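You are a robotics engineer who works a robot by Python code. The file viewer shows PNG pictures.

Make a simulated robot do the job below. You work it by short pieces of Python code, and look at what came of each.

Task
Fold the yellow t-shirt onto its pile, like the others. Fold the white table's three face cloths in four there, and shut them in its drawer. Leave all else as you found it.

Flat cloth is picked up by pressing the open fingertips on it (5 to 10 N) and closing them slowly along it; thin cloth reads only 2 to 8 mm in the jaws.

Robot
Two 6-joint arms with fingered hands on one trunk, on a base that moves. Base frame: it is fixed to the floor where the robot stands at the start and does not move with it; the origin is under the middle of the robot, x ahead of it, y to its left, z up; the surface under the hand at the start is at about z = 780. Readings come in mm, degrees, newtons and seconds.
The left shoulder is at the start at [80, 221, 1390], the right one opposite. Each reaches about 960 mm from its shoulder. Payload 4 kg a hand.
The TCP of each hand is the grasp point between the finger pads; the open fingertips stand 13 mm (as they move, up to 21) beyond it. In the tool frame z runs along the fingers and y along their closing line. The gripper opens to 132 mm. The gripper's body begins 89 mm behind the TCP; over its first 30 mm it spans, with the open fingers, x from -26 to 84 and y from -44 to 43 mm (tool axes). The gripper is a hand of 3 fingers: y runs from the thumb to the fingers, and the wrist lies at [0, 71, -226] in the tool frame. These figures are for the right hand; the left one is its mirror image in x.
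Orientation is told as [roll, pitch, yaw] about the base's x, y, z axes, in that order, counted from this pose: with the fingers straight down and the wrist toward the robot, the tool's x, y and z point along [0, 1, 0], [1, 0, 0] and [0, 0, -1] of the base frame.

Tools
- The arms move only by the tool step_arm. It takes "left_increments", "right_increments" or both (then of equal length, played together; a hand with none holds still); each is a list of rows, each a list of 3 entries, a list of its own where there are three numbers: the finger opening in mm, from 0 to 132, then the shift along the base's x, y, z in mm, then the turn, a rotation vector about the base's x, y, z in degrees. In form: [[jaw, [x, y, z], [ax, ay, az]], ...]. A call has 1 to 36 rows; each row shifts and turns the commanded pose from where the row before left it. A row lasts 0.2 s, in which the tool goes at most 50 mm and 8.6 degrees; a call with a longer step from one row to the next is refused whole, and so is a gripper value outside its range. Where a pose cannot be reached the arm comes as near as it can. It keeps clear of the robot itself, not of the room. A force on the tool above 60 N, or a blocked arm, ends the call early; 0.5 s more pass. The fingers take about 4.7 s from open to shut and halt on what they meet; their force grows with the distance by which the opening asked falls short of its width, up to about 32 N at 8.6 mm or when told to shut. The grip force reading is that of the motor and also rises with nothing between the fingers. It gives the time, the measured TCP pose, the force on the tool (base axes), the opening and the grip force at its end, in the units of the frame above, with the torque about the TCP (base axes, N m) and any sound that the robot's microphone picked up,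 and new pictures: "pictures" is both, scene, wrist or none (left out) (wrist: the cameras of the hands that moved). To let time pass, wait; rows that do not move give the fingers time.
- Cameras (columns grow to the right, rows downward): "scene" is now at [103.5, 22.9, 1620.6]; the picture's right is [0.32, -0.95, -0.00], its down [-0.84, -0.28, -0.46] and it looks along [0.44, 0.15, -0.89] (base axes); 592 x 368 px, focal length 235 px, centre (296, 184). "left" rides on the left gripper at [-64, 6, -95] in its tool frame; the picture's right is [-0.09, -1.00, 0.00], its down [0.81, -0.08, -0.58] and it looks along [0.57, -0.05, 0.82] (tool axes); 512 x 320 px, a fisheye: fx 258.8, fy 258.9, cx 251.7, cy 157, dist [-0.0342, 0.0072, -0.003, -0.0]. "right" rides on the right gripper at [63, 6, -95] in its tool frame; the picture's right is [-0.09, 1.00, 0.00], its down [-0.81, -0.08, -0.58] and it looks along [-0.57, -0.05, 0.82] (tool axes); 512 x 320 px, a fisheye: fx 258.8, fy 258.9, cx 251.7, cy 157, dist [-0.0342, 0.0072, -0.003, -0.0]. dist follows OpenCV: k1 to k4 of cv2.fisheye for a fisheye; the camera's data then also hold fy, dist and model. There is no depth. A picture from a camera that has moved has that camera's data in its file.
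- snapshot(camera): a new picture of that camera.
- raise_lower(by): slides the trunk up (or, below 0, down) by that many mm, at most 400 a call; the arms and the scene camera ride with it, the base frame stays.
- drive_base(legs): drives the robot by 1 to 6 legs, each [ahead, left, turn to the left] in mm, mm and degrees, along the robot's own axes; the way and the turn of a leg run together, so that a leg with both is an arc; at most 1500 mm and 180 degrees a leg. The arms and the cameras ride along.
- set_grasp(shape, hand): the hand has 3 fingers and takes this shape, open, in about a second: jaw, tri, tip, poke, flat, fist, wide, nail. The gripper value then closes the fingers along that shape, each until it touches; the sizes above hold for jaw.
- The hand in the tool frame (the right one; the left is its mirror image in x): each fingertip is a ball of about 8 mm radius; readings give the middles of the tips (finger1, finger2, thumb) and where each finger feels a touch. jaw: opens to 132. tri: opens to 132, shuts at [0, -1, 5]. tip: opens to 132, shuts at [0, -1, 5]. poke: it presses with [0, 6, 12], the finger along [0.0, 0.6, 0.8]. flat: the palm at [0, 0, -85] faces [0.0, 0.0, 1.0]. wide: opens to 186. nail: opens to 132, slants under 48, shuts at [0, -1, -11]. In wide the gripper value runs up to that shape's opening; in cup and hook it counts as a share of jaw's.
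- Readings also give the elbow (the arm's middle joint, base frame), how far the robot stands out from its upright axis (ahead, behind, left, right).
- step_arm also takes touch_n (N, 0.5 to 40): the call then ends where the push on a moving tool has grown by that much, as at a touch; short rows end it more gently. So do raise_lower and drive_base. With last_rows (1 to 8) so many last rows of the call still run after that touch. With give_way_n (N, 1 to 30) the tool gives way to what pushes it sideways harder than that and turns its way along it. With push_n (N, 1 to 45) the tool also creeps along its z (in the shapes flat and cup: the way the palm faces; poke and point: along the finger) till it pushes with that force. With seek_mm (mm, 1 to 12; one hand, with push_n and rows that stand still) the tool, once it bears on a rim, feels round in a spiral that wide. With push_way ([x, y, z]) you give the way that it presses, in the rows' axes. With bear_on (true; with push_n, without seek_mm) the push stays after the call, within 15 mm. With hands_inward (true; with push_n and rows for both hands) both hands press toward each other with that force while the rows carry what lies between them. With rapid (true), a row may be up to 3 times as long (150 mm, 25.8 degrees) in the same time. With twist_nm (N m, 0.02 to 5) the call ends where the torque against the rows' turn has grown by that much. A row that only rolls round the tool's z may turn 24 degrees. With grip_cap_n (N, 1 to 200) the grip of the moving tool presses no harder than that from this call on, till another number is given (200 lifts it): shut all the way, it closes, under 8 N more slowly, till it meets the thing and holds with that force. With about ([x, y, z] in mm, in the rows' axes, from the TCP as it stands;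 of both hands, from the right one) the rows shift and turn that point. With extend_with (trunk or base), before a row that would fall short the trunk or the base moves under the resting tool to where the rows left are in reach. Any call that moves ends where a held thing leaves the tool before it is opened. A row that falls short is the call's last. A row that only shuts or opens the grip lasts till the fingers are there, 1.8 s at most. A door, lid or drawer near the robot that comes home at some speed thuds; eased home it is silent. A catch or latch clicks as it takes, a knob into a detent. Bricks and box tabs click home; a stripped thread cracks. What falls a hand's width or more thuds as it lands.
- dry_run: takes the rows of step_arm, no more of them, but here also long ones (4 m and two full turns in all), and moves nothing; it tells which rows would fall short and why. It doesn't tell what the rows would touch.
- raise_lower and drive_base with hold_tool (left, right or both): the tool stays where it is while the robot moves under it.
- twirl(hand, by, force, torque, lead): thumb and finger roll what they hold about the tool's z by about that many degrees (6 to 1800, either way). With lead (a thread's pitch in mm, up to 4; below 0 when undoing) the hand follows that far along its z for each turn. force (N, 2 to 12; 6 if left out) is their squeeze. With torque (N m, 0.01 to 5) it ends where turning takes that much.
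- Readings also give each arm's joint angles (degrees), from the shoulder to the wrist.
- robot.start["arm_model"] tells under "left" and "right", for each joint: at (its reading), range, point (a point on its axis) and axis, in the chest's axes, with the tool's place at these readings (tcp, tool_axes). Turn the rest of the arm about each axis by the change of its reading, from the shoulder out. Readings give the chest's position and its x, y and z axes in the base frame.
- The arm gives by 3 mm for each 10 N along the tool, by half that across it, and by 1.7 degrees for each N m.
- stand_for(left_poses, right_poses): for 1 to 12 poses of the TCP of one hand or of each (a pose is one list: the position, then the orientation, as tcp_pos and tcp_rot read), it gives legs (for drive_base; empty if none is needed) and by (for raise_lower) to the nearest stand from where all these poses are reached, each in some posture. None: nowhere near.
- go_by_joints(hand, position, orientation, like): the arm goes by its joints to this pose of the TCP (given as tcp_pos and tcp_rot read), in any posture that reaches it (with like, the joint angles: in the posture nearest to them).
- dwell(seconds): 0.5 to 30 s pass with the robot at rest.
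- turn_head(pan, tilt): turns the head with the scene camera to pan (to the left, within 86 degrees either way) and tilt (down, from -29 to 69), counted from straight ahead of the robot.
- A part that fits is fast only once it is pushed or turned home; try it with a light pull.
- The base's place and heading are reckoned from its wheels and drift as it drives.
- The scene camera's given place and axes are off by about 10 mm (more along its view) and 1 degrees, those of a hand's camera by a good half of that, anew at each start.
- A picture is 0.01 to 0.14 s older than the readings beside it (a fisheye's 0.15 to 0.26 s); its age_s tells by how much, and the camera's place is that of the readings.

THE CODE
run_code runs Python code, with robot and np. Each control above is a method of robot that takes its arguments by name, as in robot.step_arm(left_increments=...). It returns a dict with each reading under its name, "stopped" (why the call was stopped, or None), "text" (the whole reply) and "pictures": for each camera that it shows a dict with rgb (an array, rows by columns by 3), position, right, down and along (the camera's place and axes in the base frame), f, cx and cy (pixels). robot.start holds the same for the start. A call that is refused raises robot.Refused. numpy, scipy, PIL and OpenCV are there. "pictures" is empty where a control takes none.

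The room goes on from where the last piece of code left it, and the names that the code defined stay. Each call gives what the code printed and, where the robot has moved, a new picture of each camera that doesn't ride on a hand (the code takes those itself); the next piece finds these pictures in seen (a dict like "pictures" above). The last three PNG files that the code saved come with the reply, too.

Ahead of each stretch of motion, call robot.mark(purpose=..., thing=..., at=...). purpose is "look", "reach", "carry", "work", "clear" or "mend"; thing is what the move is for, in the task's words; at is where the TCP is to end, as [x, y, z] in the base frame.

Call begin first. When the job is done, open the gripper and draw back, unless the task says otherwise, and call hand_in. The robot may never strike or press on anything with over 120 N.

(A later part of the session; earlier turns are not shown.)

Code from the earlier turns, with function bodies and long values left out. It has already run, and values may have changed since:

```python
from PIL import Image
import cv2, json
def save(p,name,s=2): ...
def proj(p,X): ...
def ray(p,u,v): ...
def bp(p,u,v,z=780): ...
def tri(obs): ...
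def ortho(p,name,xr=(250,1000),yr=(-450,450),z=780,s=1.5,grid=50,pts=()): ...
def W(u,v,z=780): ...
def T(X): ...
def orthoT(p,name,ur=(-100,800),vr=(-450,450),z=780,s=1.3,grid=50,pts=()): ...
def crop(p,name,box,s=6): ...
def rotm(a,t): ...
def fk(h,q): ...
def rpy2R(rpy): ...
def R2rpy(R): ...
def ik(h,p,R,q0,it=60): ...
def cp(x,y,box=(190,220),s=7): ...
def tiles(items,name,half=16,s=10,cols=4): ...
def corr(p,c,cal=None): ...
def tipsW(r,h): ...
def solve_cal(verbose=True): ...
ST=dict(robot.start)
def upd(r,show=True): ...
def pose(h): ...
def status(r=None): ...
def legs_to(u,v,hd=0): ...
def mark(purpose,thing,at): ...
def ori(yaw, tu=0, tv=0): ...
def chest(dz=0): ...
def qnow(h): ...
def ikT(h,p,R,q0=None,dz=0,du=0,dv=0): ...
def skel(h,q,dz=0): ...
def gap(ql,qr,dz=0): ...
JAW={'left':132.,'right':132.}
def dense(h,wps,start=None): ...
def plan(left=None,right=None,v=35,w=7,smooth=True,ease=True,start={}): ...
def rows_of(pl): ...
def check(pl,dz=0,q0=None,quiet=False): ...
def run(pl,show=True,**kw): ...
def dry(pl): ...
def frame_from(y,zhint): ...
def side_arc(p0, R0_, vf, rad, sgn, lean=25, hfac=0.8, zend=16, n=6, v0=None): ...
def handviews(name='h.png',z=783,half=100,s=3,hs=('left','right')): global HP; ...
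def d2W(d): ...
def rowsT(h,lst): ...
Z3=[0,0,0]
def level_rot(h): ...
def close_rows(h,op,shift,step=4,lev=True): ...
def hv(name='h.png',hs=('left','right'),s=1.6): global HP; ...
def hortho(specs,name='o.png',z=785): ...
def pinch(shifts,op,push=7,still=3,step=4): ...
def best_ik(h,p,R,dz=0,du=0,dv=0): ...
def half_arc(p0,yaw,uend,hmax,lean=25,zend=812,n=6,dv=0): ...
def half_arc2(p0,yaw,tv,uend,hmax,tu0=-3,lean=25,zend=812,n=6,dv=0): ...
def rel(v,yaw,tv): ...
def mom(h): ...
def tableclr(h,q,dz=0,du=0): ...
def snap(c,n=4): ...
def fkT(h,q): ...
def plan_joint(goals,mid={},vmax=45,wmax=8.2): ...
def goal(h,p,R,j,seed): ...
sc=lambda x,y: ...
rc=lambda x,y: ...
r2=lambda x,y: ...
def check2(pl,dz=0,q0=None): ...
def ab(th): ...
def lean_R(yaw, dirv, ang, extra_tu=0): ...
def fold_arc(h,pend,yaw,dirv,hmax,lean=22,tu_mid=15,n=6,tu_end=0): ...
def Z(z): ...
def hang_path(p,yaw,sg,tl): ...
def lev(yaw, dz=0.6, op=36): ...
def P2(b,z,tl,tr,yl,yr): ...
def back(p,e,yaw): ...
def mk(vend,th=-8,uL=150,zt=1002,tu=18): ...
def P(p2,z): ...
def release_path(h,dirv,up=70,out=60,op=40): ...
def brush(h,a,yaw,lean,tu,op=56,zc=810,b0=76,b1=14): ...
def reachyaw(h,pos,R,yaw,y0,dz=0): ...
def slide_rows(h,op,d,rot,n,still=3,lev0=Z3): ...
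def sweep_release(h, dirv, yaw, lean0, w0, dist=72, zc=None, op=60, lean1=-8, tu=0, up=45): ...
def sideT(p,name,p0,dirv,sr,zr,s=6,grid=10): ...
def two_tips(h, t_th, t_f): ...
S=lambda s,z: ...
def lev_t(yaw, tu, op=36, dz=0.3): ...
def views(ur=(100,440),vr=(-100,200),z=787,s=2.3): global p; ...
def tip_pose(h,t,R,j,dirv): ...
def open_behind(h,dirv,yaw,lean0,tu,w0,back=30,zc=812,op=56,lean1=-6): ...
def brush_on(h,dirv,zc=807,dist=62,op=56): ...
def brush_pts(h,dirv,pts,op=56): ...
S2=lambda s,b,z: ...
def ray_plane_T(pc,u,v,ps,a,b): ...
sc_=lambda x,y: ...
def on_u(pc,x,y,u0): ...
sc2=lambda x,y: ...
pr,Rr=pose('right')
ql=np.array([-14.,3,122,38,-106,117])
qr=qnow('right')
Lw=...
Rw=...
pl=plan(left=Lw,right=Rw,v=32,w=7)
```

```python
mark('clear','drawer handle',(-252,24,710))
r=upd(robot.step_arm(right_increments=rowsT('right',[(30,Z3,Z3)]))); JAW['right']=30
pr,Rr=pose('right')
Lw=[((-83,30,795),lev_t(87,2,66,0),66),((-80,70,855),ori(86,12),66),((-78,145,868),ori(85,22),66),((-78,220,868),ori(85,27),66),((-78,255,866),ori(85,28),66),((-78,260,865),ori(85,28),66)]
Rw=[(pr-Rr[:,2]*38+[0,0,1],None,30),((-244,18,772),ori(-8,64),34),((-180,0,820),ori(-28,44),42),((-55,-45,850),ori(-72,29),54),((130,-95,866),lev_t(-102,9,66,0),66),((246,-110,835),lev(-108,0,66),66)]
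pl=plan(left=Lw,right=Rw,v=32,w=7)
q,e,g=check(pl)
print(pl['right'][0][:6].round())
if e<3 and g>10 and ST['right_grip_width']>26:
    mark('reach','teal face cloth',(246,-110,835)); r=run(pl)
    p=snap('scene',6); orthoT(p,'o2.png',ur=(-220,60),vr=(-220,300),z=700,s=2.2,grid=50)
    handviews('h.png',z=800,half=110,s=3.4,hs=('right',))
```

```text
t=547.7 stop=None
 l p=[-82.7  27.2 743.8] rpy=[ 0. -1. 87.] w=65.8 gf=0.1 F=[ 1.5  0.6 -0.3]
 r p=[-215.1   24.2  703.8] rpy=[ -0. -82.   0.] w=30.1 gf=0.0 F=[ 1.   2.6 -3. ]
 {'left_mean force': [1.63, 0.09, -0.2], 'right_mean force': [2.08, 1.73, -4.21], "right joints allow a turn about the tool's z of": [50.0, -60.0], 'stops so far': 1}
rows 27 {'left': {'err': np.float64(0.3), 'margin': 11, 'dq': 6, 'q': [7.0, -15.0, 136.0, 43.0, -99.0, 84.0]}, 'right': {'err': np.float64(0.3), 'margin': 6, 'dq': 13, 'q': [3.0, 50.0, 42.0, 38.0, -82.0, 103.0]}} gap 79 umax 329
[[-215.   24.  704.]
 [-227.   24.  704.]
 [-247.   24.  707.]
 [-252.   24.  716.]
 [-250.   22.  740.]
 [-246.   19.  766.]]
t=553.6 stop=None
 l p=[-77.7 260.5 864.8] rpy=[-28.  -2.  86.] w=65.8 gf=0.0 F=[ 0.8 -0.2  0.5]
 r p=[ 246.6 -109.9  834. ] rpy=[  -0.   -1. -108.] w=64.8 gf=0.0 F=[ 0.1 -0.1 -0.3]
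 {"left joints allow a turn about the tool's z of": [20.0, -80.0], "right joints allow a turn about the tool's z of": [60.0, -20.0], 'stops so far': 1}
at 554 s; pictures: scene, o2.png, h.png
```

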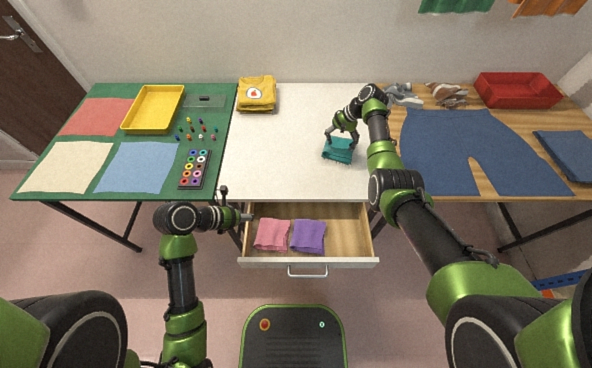

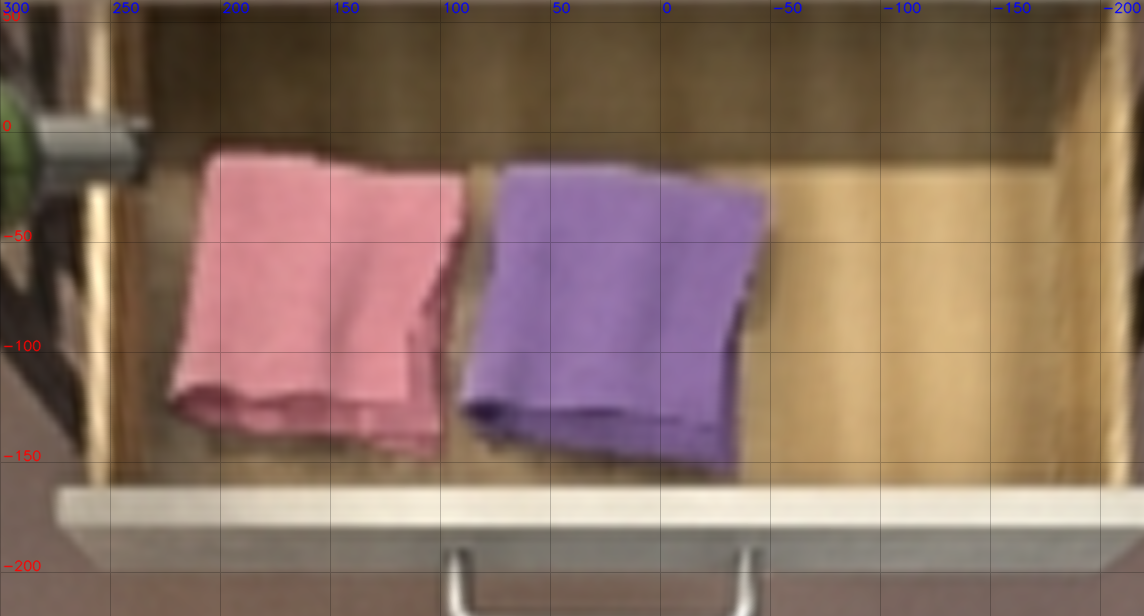

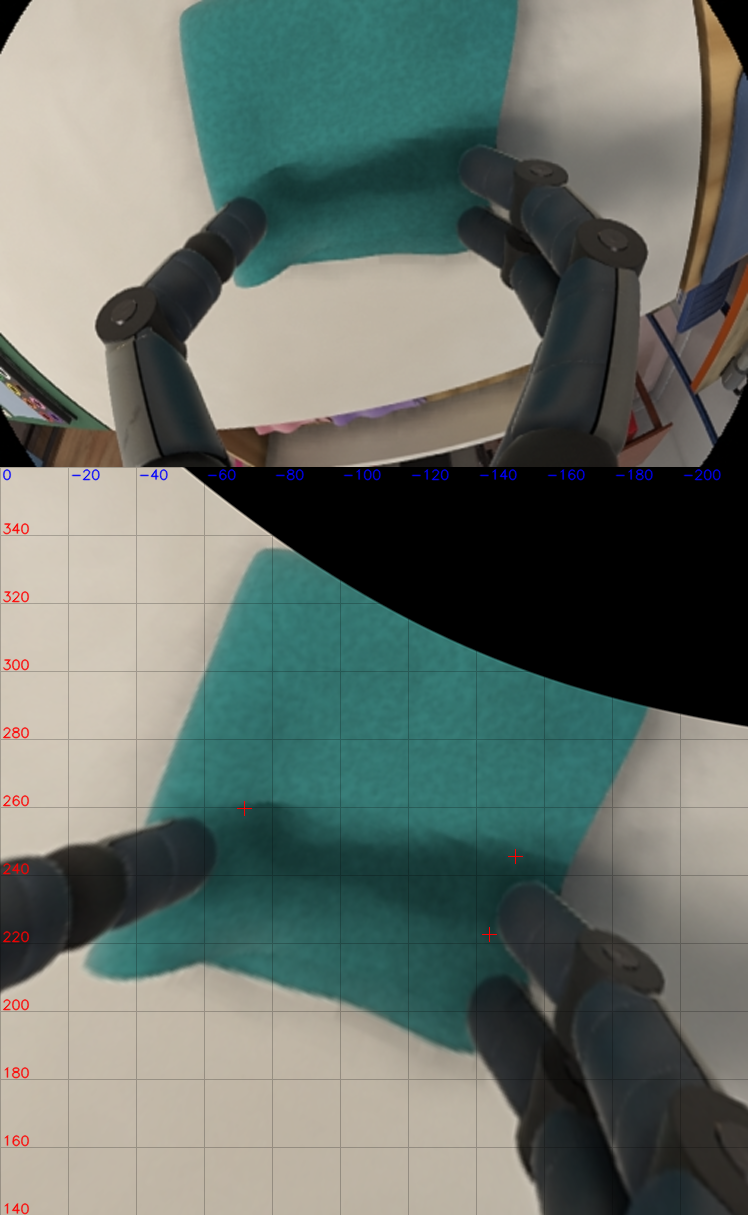

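```python
mark('reach','teal face cloth',(255,-111,804))
h='right'
r=upd(robot.step_arm(right_increments=rowsT(h,[(66,(5,-.7,-8),Z3),(66,(3,-.5,-11),Z3),(66,(0,0,-6),Z3)])))
r=upd(robot.step_arm(right_increments=rowsT(h,[(66,Z3,Z3)]*4+[])+close_rows(h,66,(0,0),5,lev=False),push_n=8)); JAW[h]=0
p=snap('scene'); hv('h.png',hs=('right',),s=2)
Image.fromarray(cv2.resize(p['rgb'][90:190,280:420],None,fx=7,fy=7,interpolation=cv2.INTER_CUBIC)).save('c.png')
```

```text
t=554.5 stop=None
 l p=[-77.8 260.5 865. ] rpy=[-28.  -2.  86.] w=65.8 gf=0.0 F=[ 0.7 -0.5  0.7]
 r p=[ 254.4 -110.9  810.2] rpy=[  -0.   -1. -108.] w=64.8 gf=0.1 F=[ 0.1 -0.3  1.5]
 {"right joints allow a turn about the tool's z of": [60.0, -10.0], 'stops so far': 1}
t=560.6 stop=None
 l p=[-78.1 260.5 865.1] rpy=[-28.  -2.  86.] w=65.8 gf=0.0 F=[ 1.1 -0.4  0.7]
 r p=[ 255.7 -111.4  803.7] rpy=[   0.   -1. -108.] w=22.4 gf=32.5 F=[-0.6 -1.6  8.3]
 {'left_mean force': [0.67, -0.52, 0.66], 'right_mean force': [-0.27, -0.5, 6.67], "right joints allow a turn about the tool's z of": [60.0, 0.0], 'stops so far': 1}
at 561 s; pictures: scene, h.png, c.png
```

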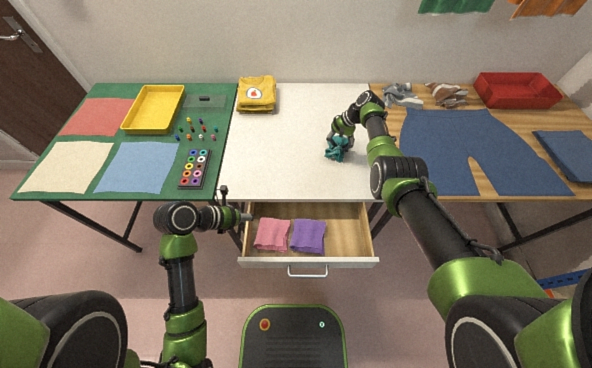

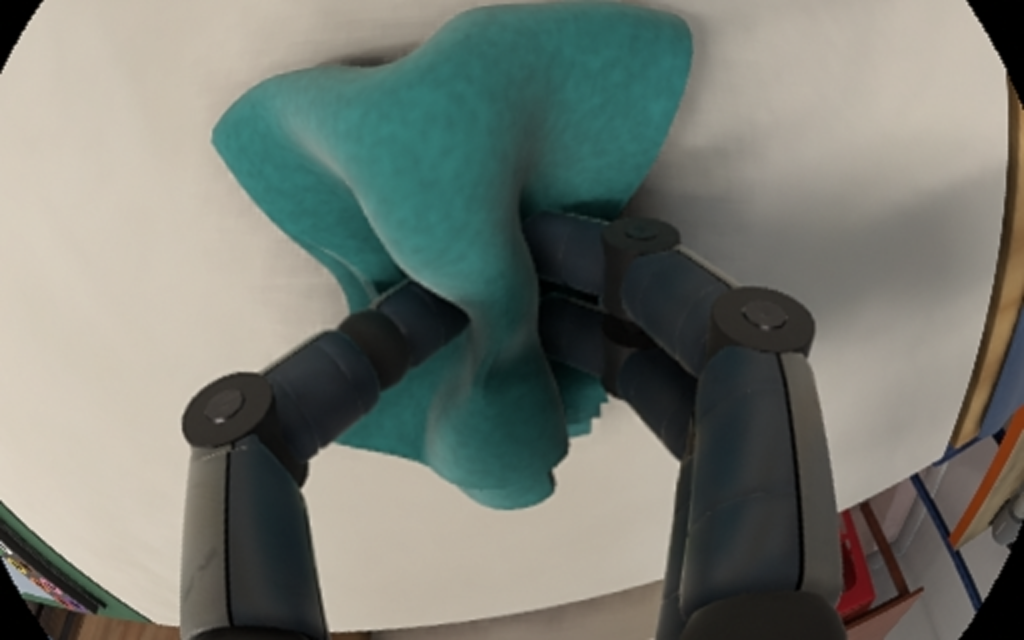

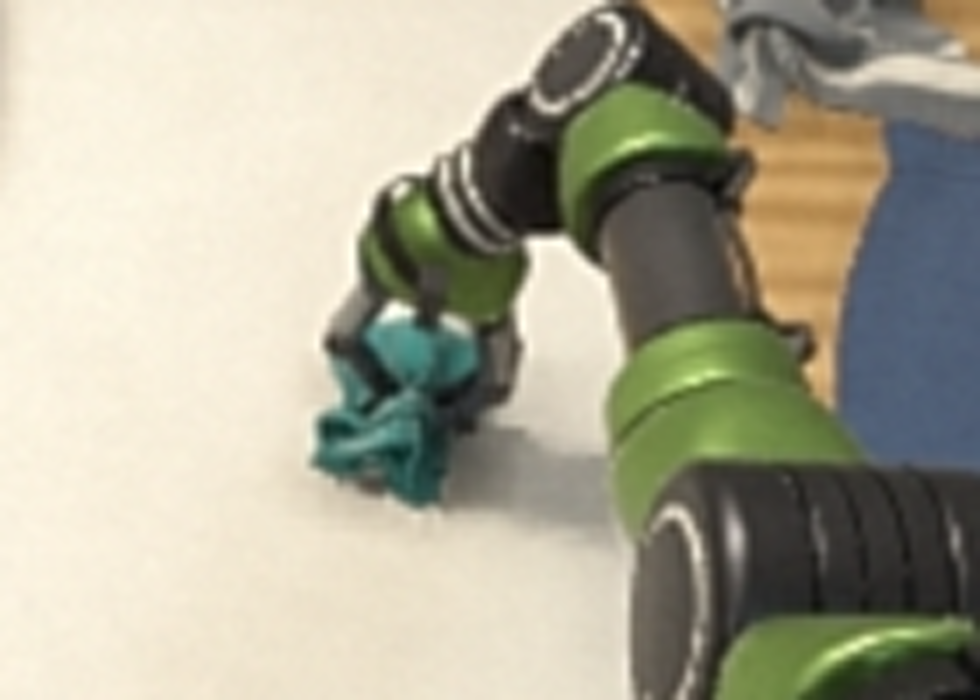

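```python
pl=plan(right=[((255,-111,835),None,0),((236,-111,868),lev_t(-105,3,20,0),0)],v=14)
q,e,g=check2(pl)
if e<3 and g>10:
    mark('carry','teal face cloth',(-80,-111,705)); r=run(pl)
    p=snap('scene'); hv('h.png',hs=('right',),s=2)
    Image.fromarray(cv2.resize(p['rgb'][90:190,280:420],None,fx=7,fy=7,interpolation=cv2.INTER_CUBIC)).save('c.png')
pl=plan(right=[((70,-111,866),lev_t(-98,7,20,0),0),((-62,-111,835),lev_t(-94,12,20,0),0),((-80,-111,780),lev_t(-93,6,20,0),0),((-80,-111,738),lev(-93,0,66),0)],v=26)
q,e,g=check(pl)
```

```text
rows 7 {'right': {'err': np.float64(0.1), 'margin': 25, 'dq': 7, 'q': [2.0, 46.0, 55.0, 35.0, -90.0, 105.0]}} gap 312 umax 338
  table clearance 100
t=562.6 stop=None
 l p=[-77.7 260.5 864.9] rpy=[-28.  -2.  86.] w=65.8 gf=0.0 F=[ 1.  -0.1  0.9]
 r p=[ 234.6 -110.6  864. ] rpy=[   2.   -3. -105.] w=21.3 gf=31.7 F=[ 0.4  0.  -0.8]
 {"right joints allow a turn about the tool's z of": [60.0, -50.0], 'stops so far': 1}
rows 18 {'right': {'err': np.float64(0.2), 'margin': 6, 'dq': 8, 'q': [6.0, -5.0, 109.0, 40.0, -103.0, 97.0]}} gap 280 umax 306
at 563 s; pictures: scene, h.png, c.png
```

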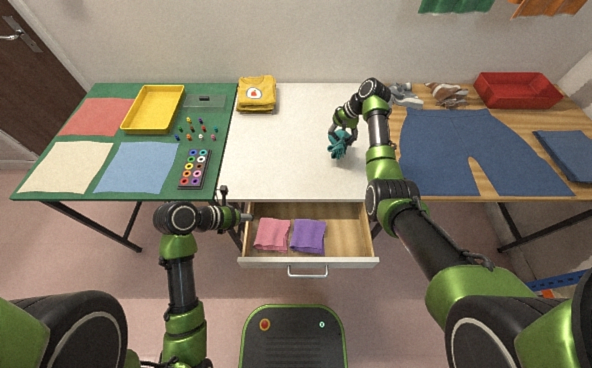

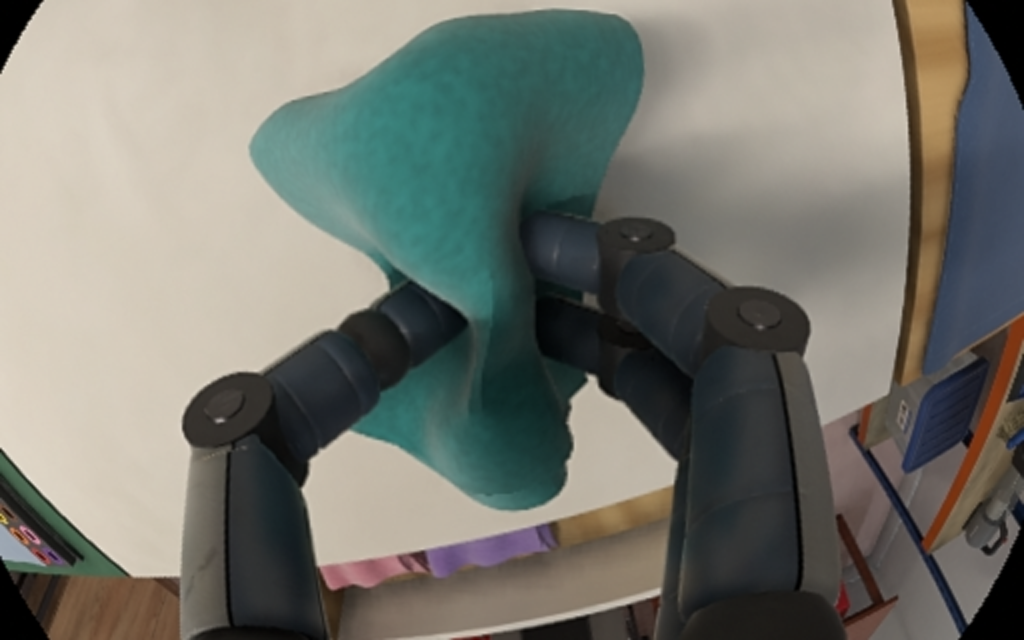

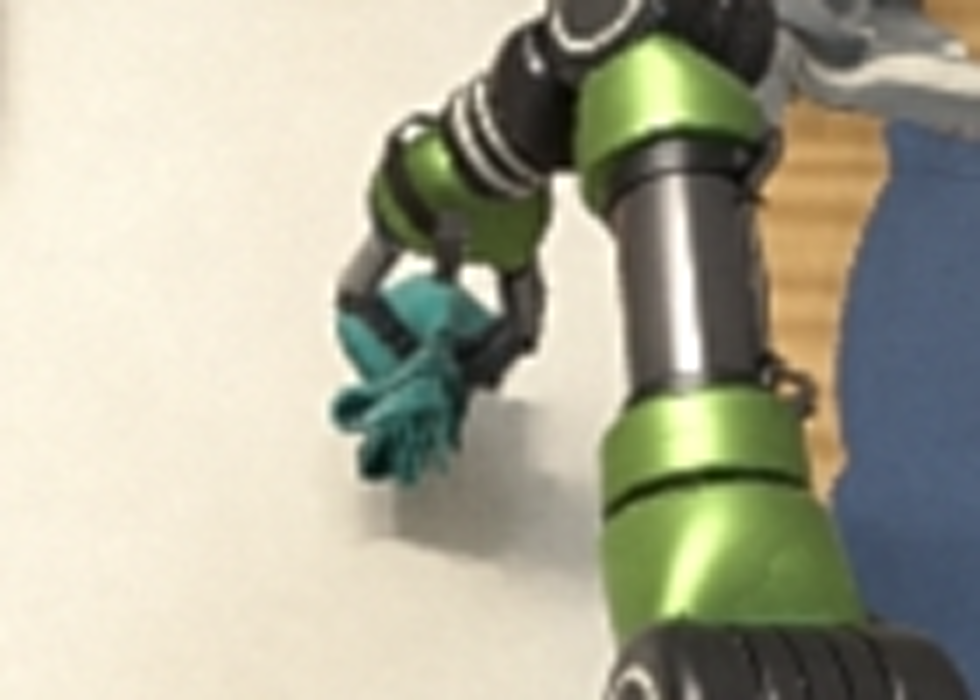

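```python
if e<3 and g>10:
    r=run(pl)
    p=snap('scene'); orthoT(p,'o2.png',ur=(-220,60),vr=(-220,300),z=700,s=2.2,grid=50); handviews('h.png',z=700,half=110,s=3.4,hs=('right',))
```

```text
t=566.6 stop=None
 l p=[-77.8 260.5 865. ] rpy=[-28.  -2.  86.] w=65.8 gf=0.1 F=[ 0.8 -0.2  0.6]
 r p=[ -80.7 -111.2  738.3] rpy=[  0.  -1. -93.] w=21.0 gf=32.2 F=[ 0.1 -0.2 -0.7]
 {"right joints allow a turn about the tool's z of": [70.0, -20.0], 'stops so far': 1}
at 567 s; pictures: scene, o2.png, h.png
```

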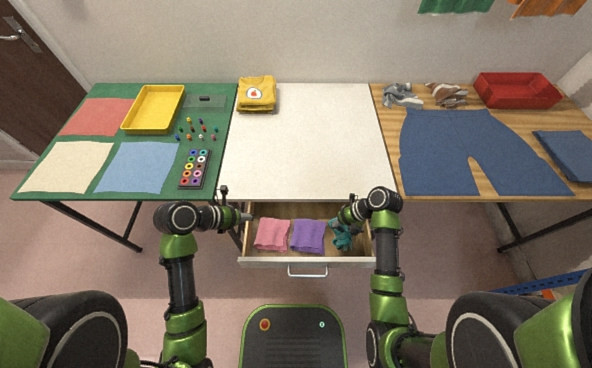

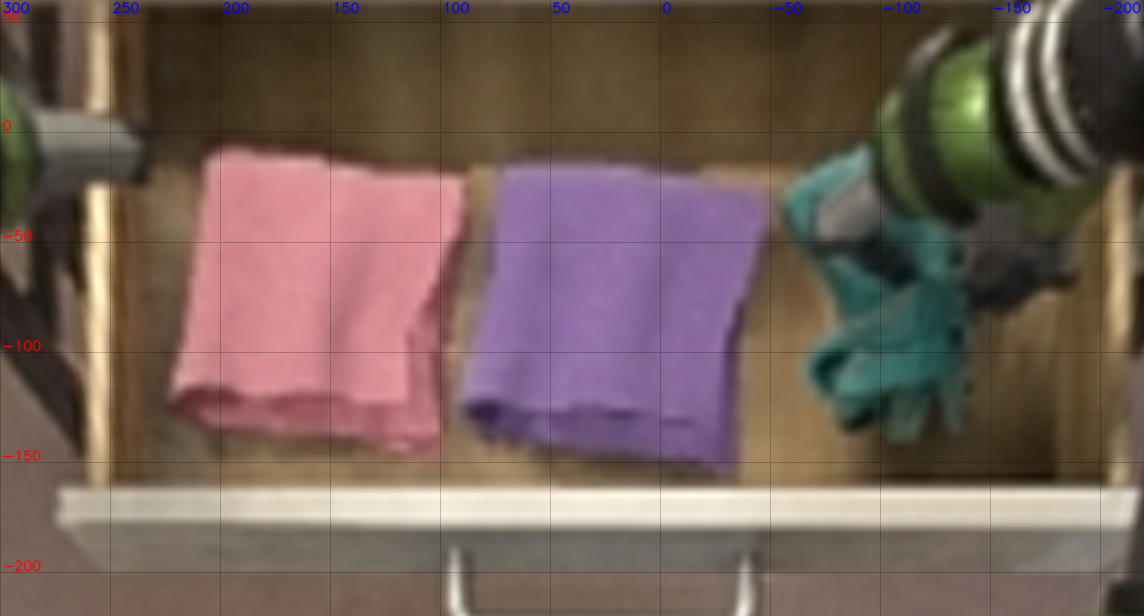

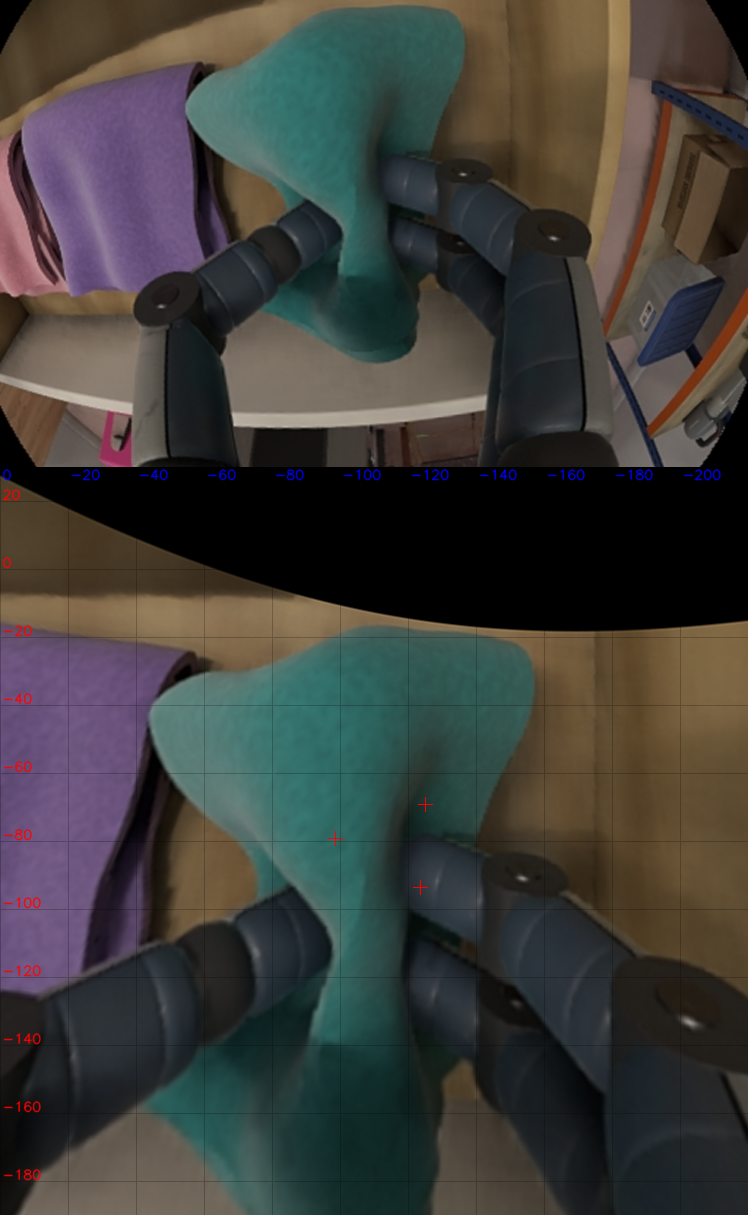

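```python
p=snap('scene',12)
Image.fromarray(cv2.resize(p['rgb'][200:270,300:390],None,fx=11,fy=11,interpolation=cv2.INTER_CUBIC)).save('c.png')
hv('h.png',hs=('left','right'),s=1.8)
```

```text
at 567 s; pictures: c.png, h.png
```

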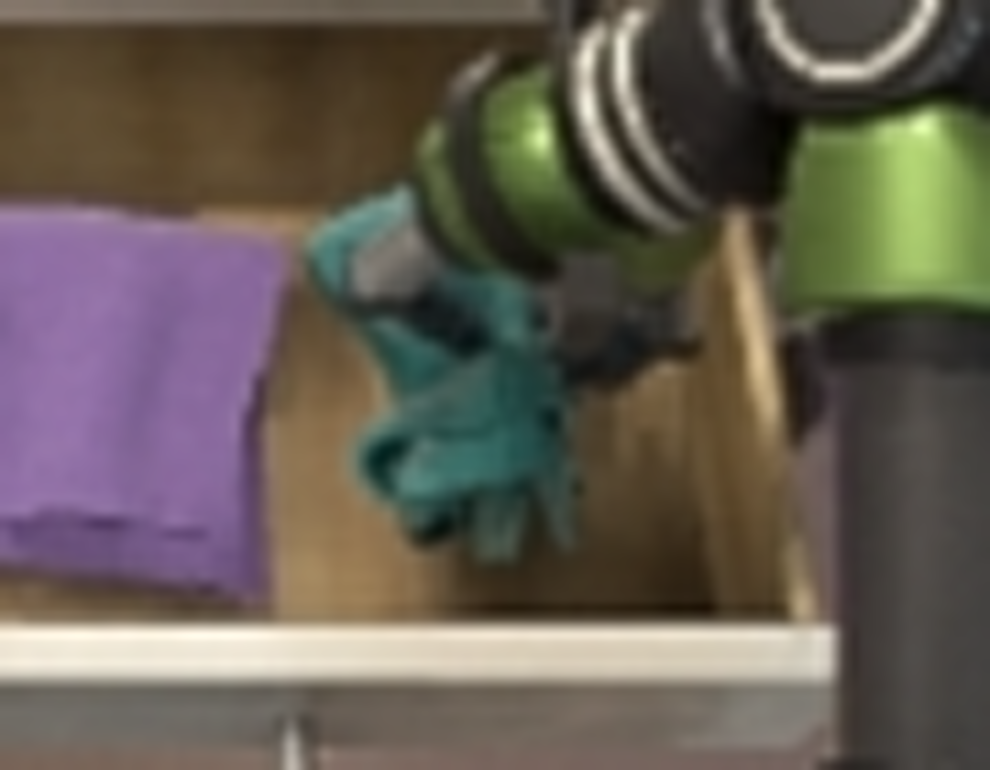

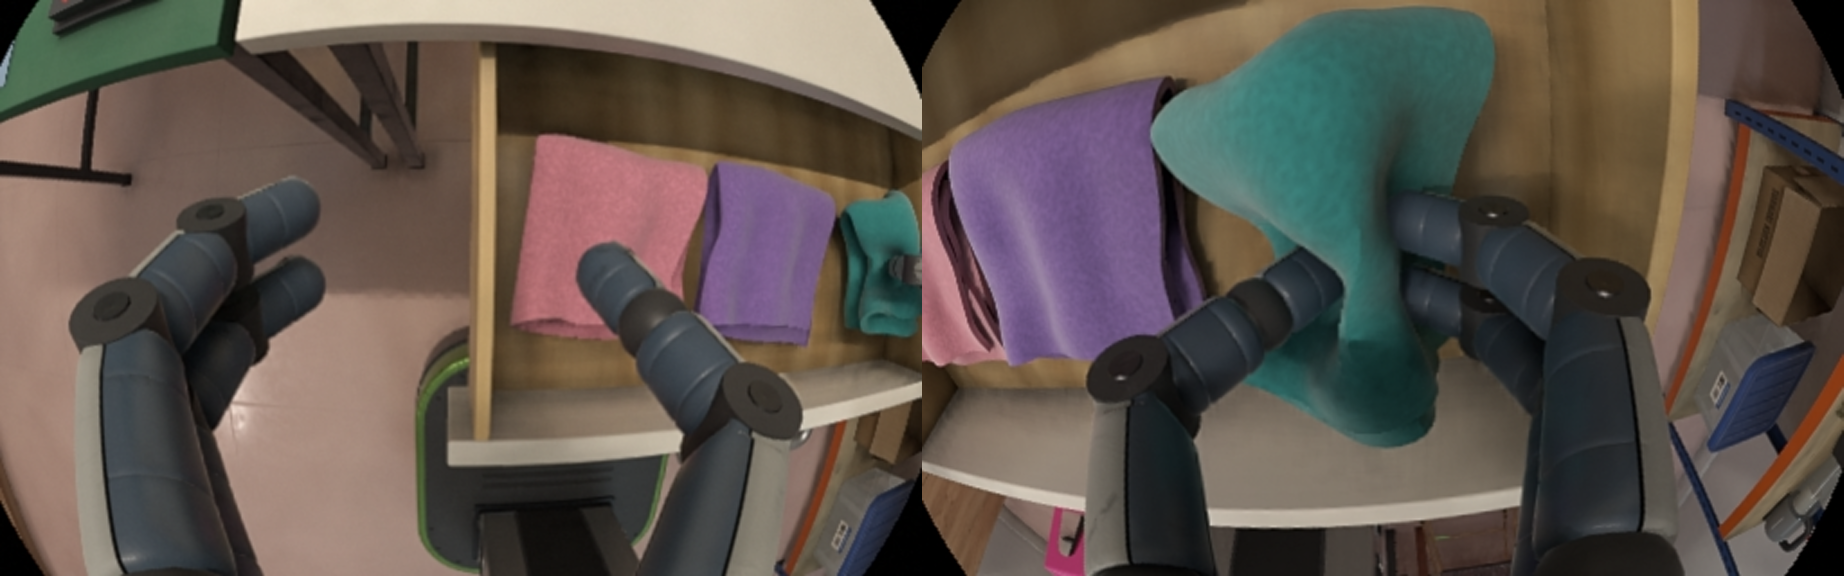

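```python
h='right'
r=upd(robot.step_arm(right_increments=rowsT(h,[(0,(1,-5,-3),Z3),(0,(1,-5,-5),Z3),(0,(0.5,-3,-5),Z3),(0,(0,0,-4),Z3),(0,(0,3,-4),Z3),(0,(0,3,-3),Z3),(0,(0,3,-3),Z3),(0,(0,1,-2),Z3),(0,(0,0,-2),Z3),(0,(0,0,-2),Z3),(0,(0,0,-2),Z3),(0,(0,0,-2),Z3)]),touch_n=3.5))
p=snap('scene',12)
Image.fromarray(cv2.resize(p['rgb'][200:270,300:390],None,fx=11,fy=11,interpolation=cv2.INTER_CUBIC)).save('c.png')
hv('h.png',hs=('left','right'),s=1.8)
```

```text
t=569.8 stop=stopped in row 12 (right hand): the force on the tool changed by as much as was asked; the commanded pose now lies on the row's line, as far along as the tool got
 l p=[-77.6 260.5 864.7] rpy=[-28.  -2.  86.] w=65.8 gf=0.0 F=[0.8 0.1 0.7]
 r p=[ -77.7 -114.2  706.3] rpy=[  0.  -1. -93.] w=21.3 gf=31.9 F=[ 0.1 -0.6  1.4]
 {"right joints allow a turn about the tool's z of": [70.0, -20.0], 'stops so far': 1, 'stopped in row 12 (right hand)': "the force on the tool changed by as much as was asked; the commanded pose now lies on the row's line, as far along as the tool got"}
at 570 s; pictures: scene, c.png, h.png
```

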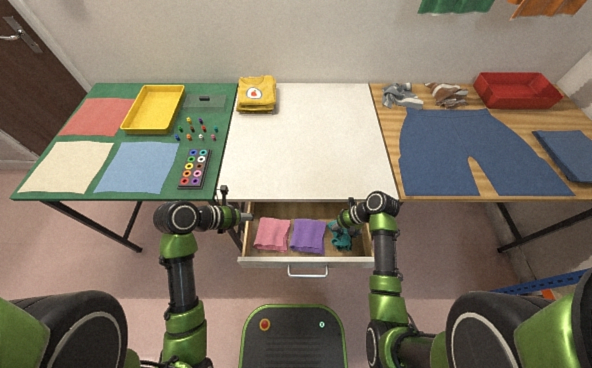

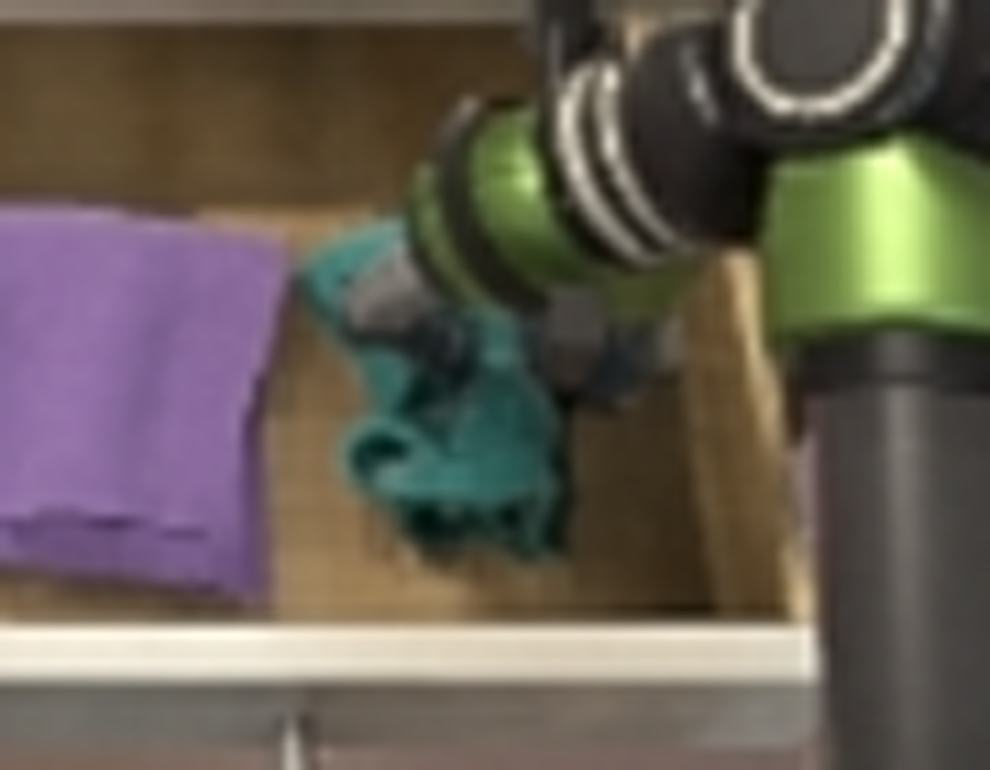

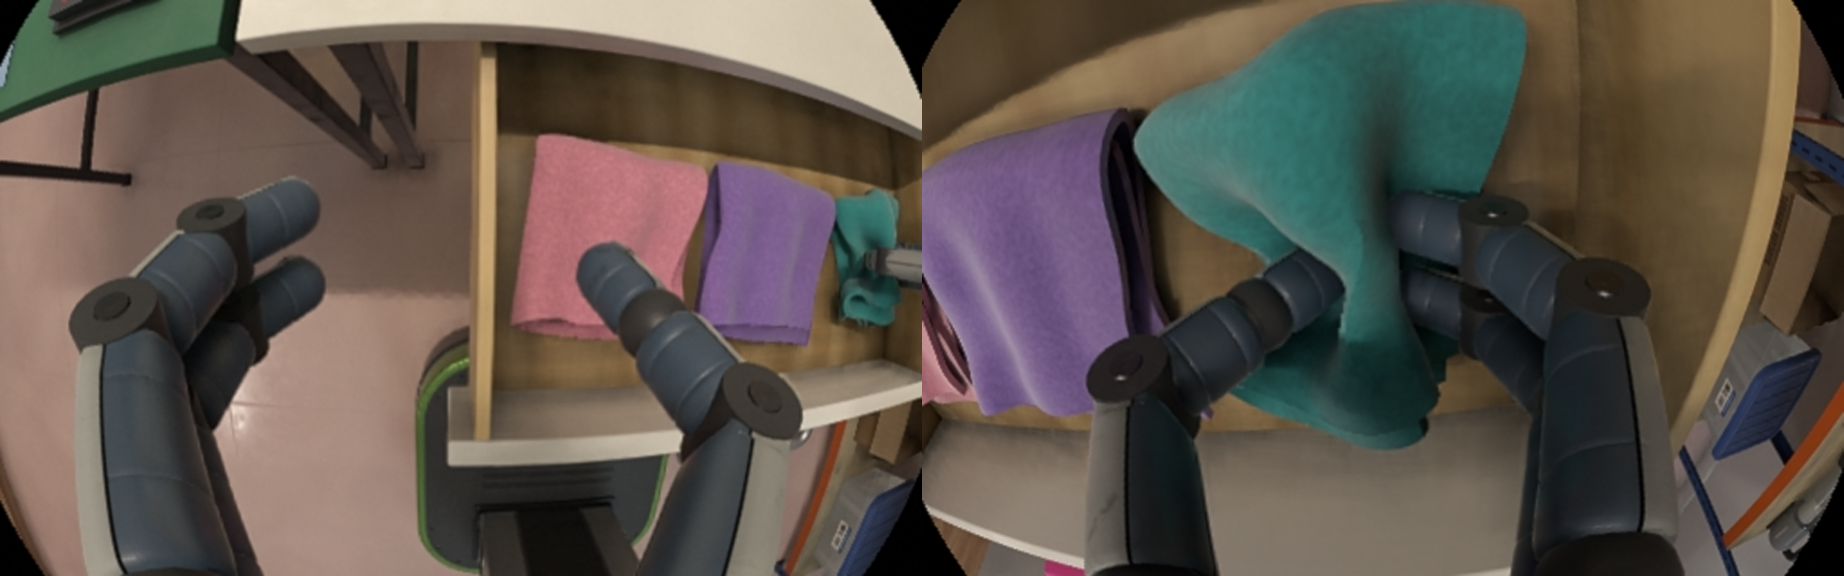

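```python
mark('work','teal face cloth',(-78,-113,701))
js=[20,24,28,33,38,43,48,53,58,63,68,73,76,76,76]
r=upd(robot.step_arm(right_increments=rowsT(h,[(j,(0,0.6,0) if 58<j<76 else Z3,Z3) for j in js]),push_n=4)); JAW[h]=76
p=snap('scene',12)
Image.fromarray(cv2.resize(p['rgb'][200:270,300:390],None,fx=11,fy=11,interpolation=cv2.INTER_CUBIC)).save('c.png')
hv('h.png',hs=('left','right'),s=1.8)
```

```text
t=576.1 stop=None
 l p=[-77.8 260.6 864.9] rpy=[-28.  -2.  86.] w=65.8 gf=0.0 F=[ 0.9 -0.1  0.6]
 r p=[ -77.8 -112.8  701. ] rpy=[  0.  -1. -93.] w=36.8 gf=0.8 F=[ 0.2 -0.7  3.6]
 {'left_mean force': [0.75, -0.34, 0.65], 'right_mean force': [0.09, -0.86, 3.57], "right joints allow a turn about the tool's z of": [70.0, -30.0], 'stops so far': 1}
at 576 s; pictures: scene, c.png, h.png
```

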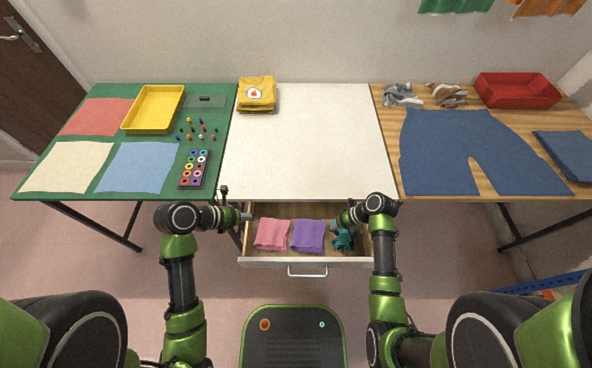

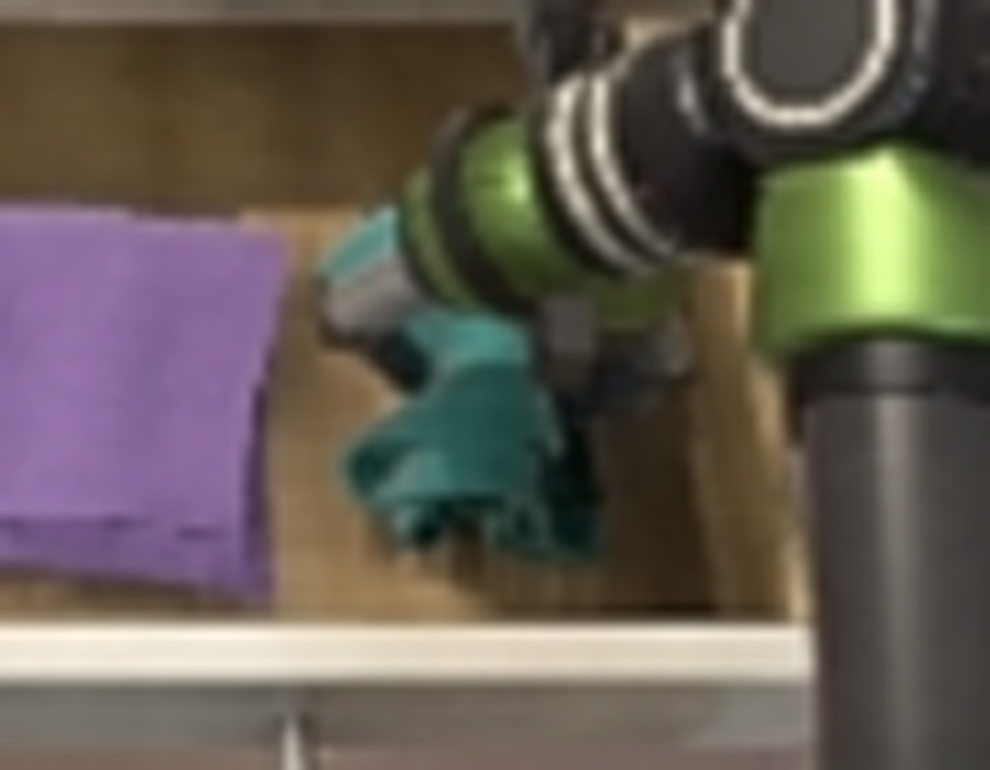

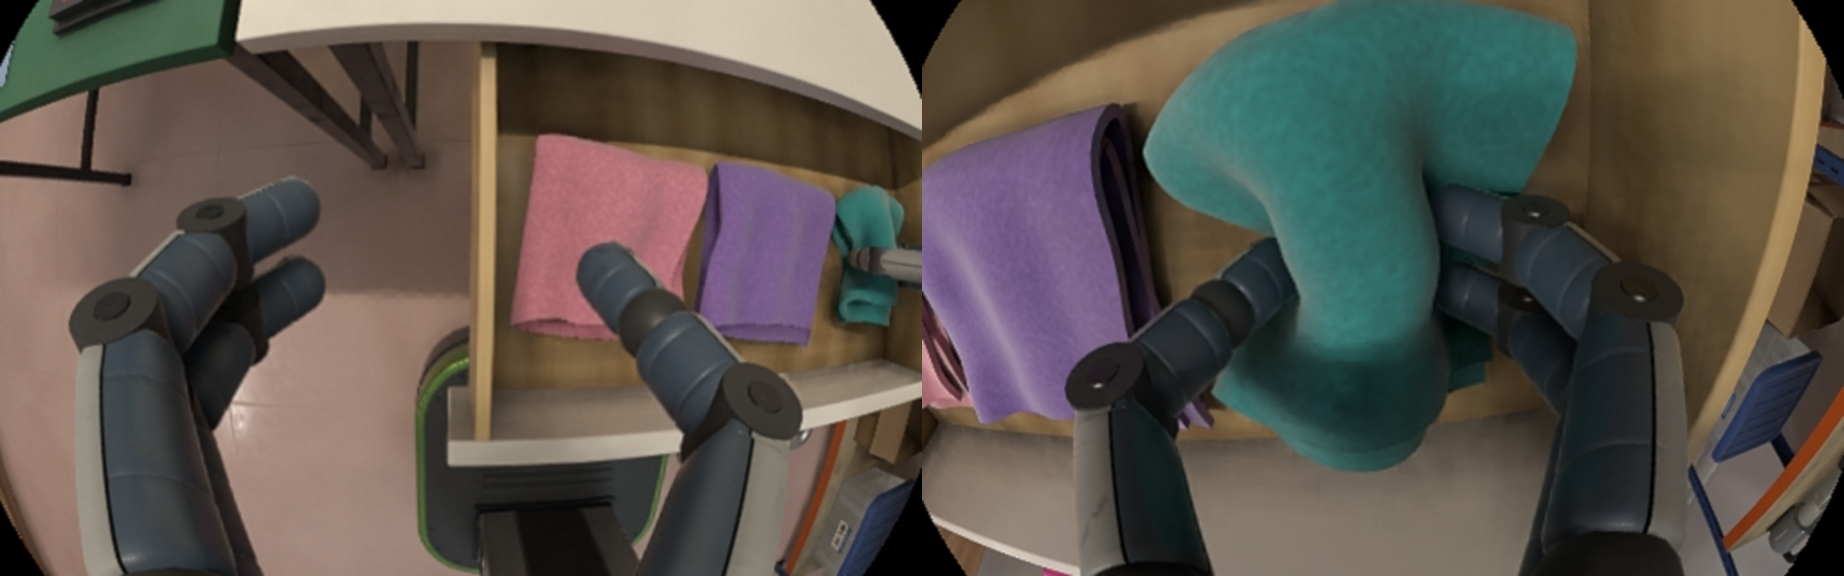

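```python
print([T(x).round(1) for x in tipsW(ST,'right')], ST['right_fingertips']); print(r['text'])
handviews('h.png',z=690,half=100,s=4,hs=('right',))
```

```text
[array([ -68. , -138.1,  696.3]), array([ -91.6, -137.6,  695.8]), array([-75.7, -87. , 696.3])] [[11.0, 24.7, 5.2], [-12.6, 25.3, 5.6], [0.9, -26.0, 4.3]]
time_s: 576.1
left_tcp_pos: [364.9, 399.8, 864.9]
left_tcp_rot: [-28.2, -2.4, 67.1]
left_ft_force: [0.8, -0.4, 0.6]
left_mean force: [0.75, -0.34, 0.65]
left_moment: [0.04, 0.15, -0.01]
left_grip_width: 65.8
left_grip_force: 0.0
left_shape: jaw
left_fingertips: [[-12.0, 40.8, 5.5], [11.6, 40.9, 4.7], [-0.2, -42.0, 3.5]]
left_joint angles: [7.1, -15.9, 0.0, 136.8, 42.9, -99.1, 83.4]
left_elbow: [-17.0, 562.0, 924.0]
right_tcp_pos: [246.4, 45.7, 701.0]
right_tcp_rot: [0.3, -1.0, -111.2]
right_ft_force: [0.0, -0.7, 3.6]
right_mean force: [0.09, -0.86, 3.57]
right_moment: [-0.02, 0.03, -0.01]
right_grip_width: 36.8
right_grip_force: 0.8
right_shape: jaw
right_fingertips: [[11.0, 24.7, 5.2], [-12.6, 25.3, 5.6], [0.9, -26.0, 4.3]]
right_joint angles: [6.2, -5.4, 0.0, 103.5, 39.5, -98.3, 92.0]
right_elbow: [-92.0, 129.0, 918.0]
right joints allow a turn about the tool's z of: [70.0, -30.0]
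trunk travel left (down, up): [-547.0, 293.0]
robot x, y, heading: [-97.7, 365.3, -18.9]
stands out: [520.0, 290.0, 310.0, 310.0]
chest position: [-97.3, 364.5, 1294.8]
chest axes: [[0.9472, -0.3208, -0.001], [0.3208, 0.9472, 0.0], [0.0009, -0.0003, 1.0]]
head pan, tilt: [0.0, 58.0]
stops so far: 1
at 576 s; pictures: h.png
```

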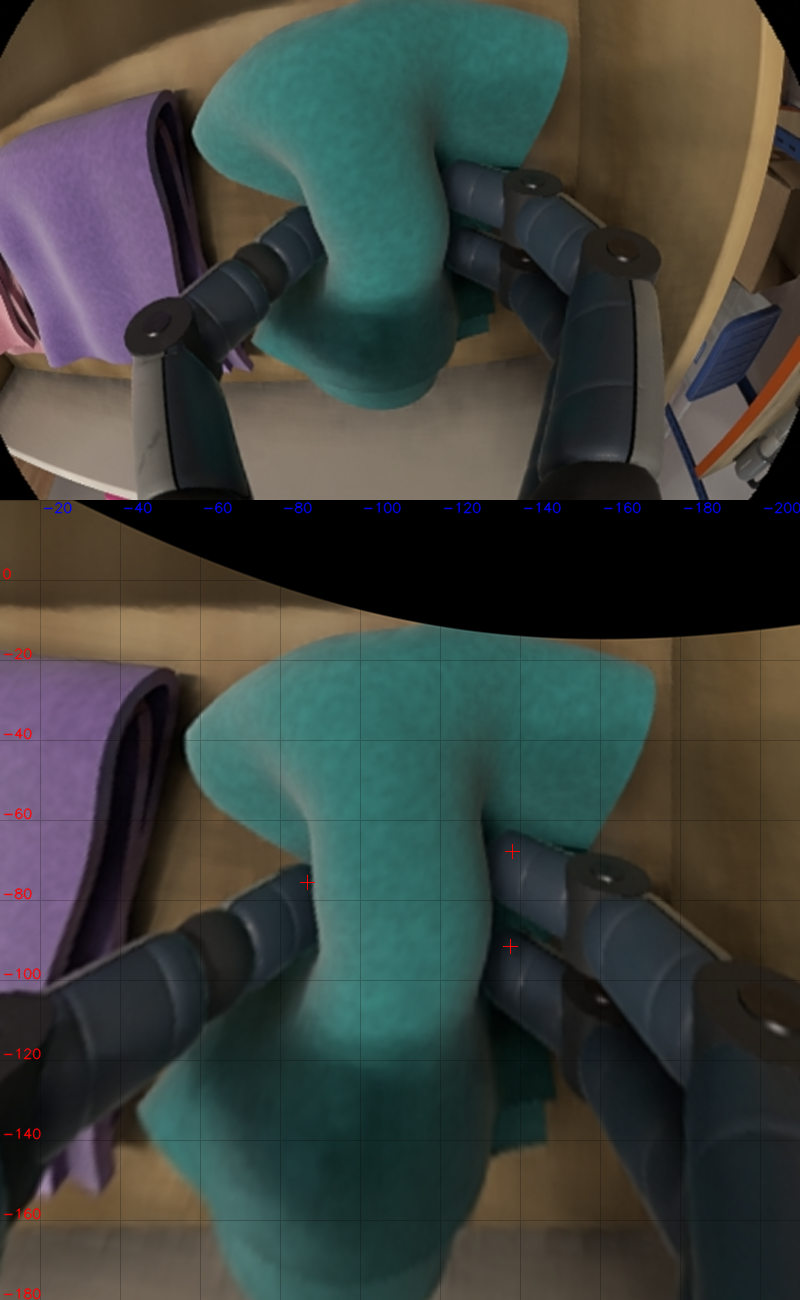

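```python
mark('clear','teal face cloth',(-78,-106,745))
r=upd(robot.step_arm(right_increments=rowsT(h,[(42,(0,0.5,2.5),Z3),(48,(0,0.5,1.5),Z3),(54,(0,1,1),Z3),(60,(0,1,1),Z3),(66,(0,1,1),Z3),(72,(0,1,2),Z3),(76,(0,1,4),Z3),(76,(0,0.5,9),Z3),(76,(0,0,14),Z3),(76,(0,0,9),Z3)]))); JAW[h]=76
p=snap('scene',12)
Image.fromarray(cv2.resize(p['rgb'][200:270,300:390],None,fx=11,fy=11,interpolation=cv2.INTER_CUBIC)).save('c.png')
hv('h2.png',hs=('left','right'),s=1.8); handviews('h.png',z=700,half=100,s=4,hs=('right',))
```

```text
t=578.6 stop=None
 l p=[-77.8 260.5 864.9] rpy=[-28.  -2.  86.] w=65.8 gf=0.1 F=[0.3 0.2 0.5]
 r p=[ -78.  -106.   743.8] rpy=[  0.  -1. -93.] w=75.2 gf=0.0 F=[-0.1 -0.3 -1.3]
 {"right joints allow a turn about the tool's z of": [70.0, -20.0], 'stops so far': 1}
at 579 s; pictures: scene, c.png, h2.png, h.png
```

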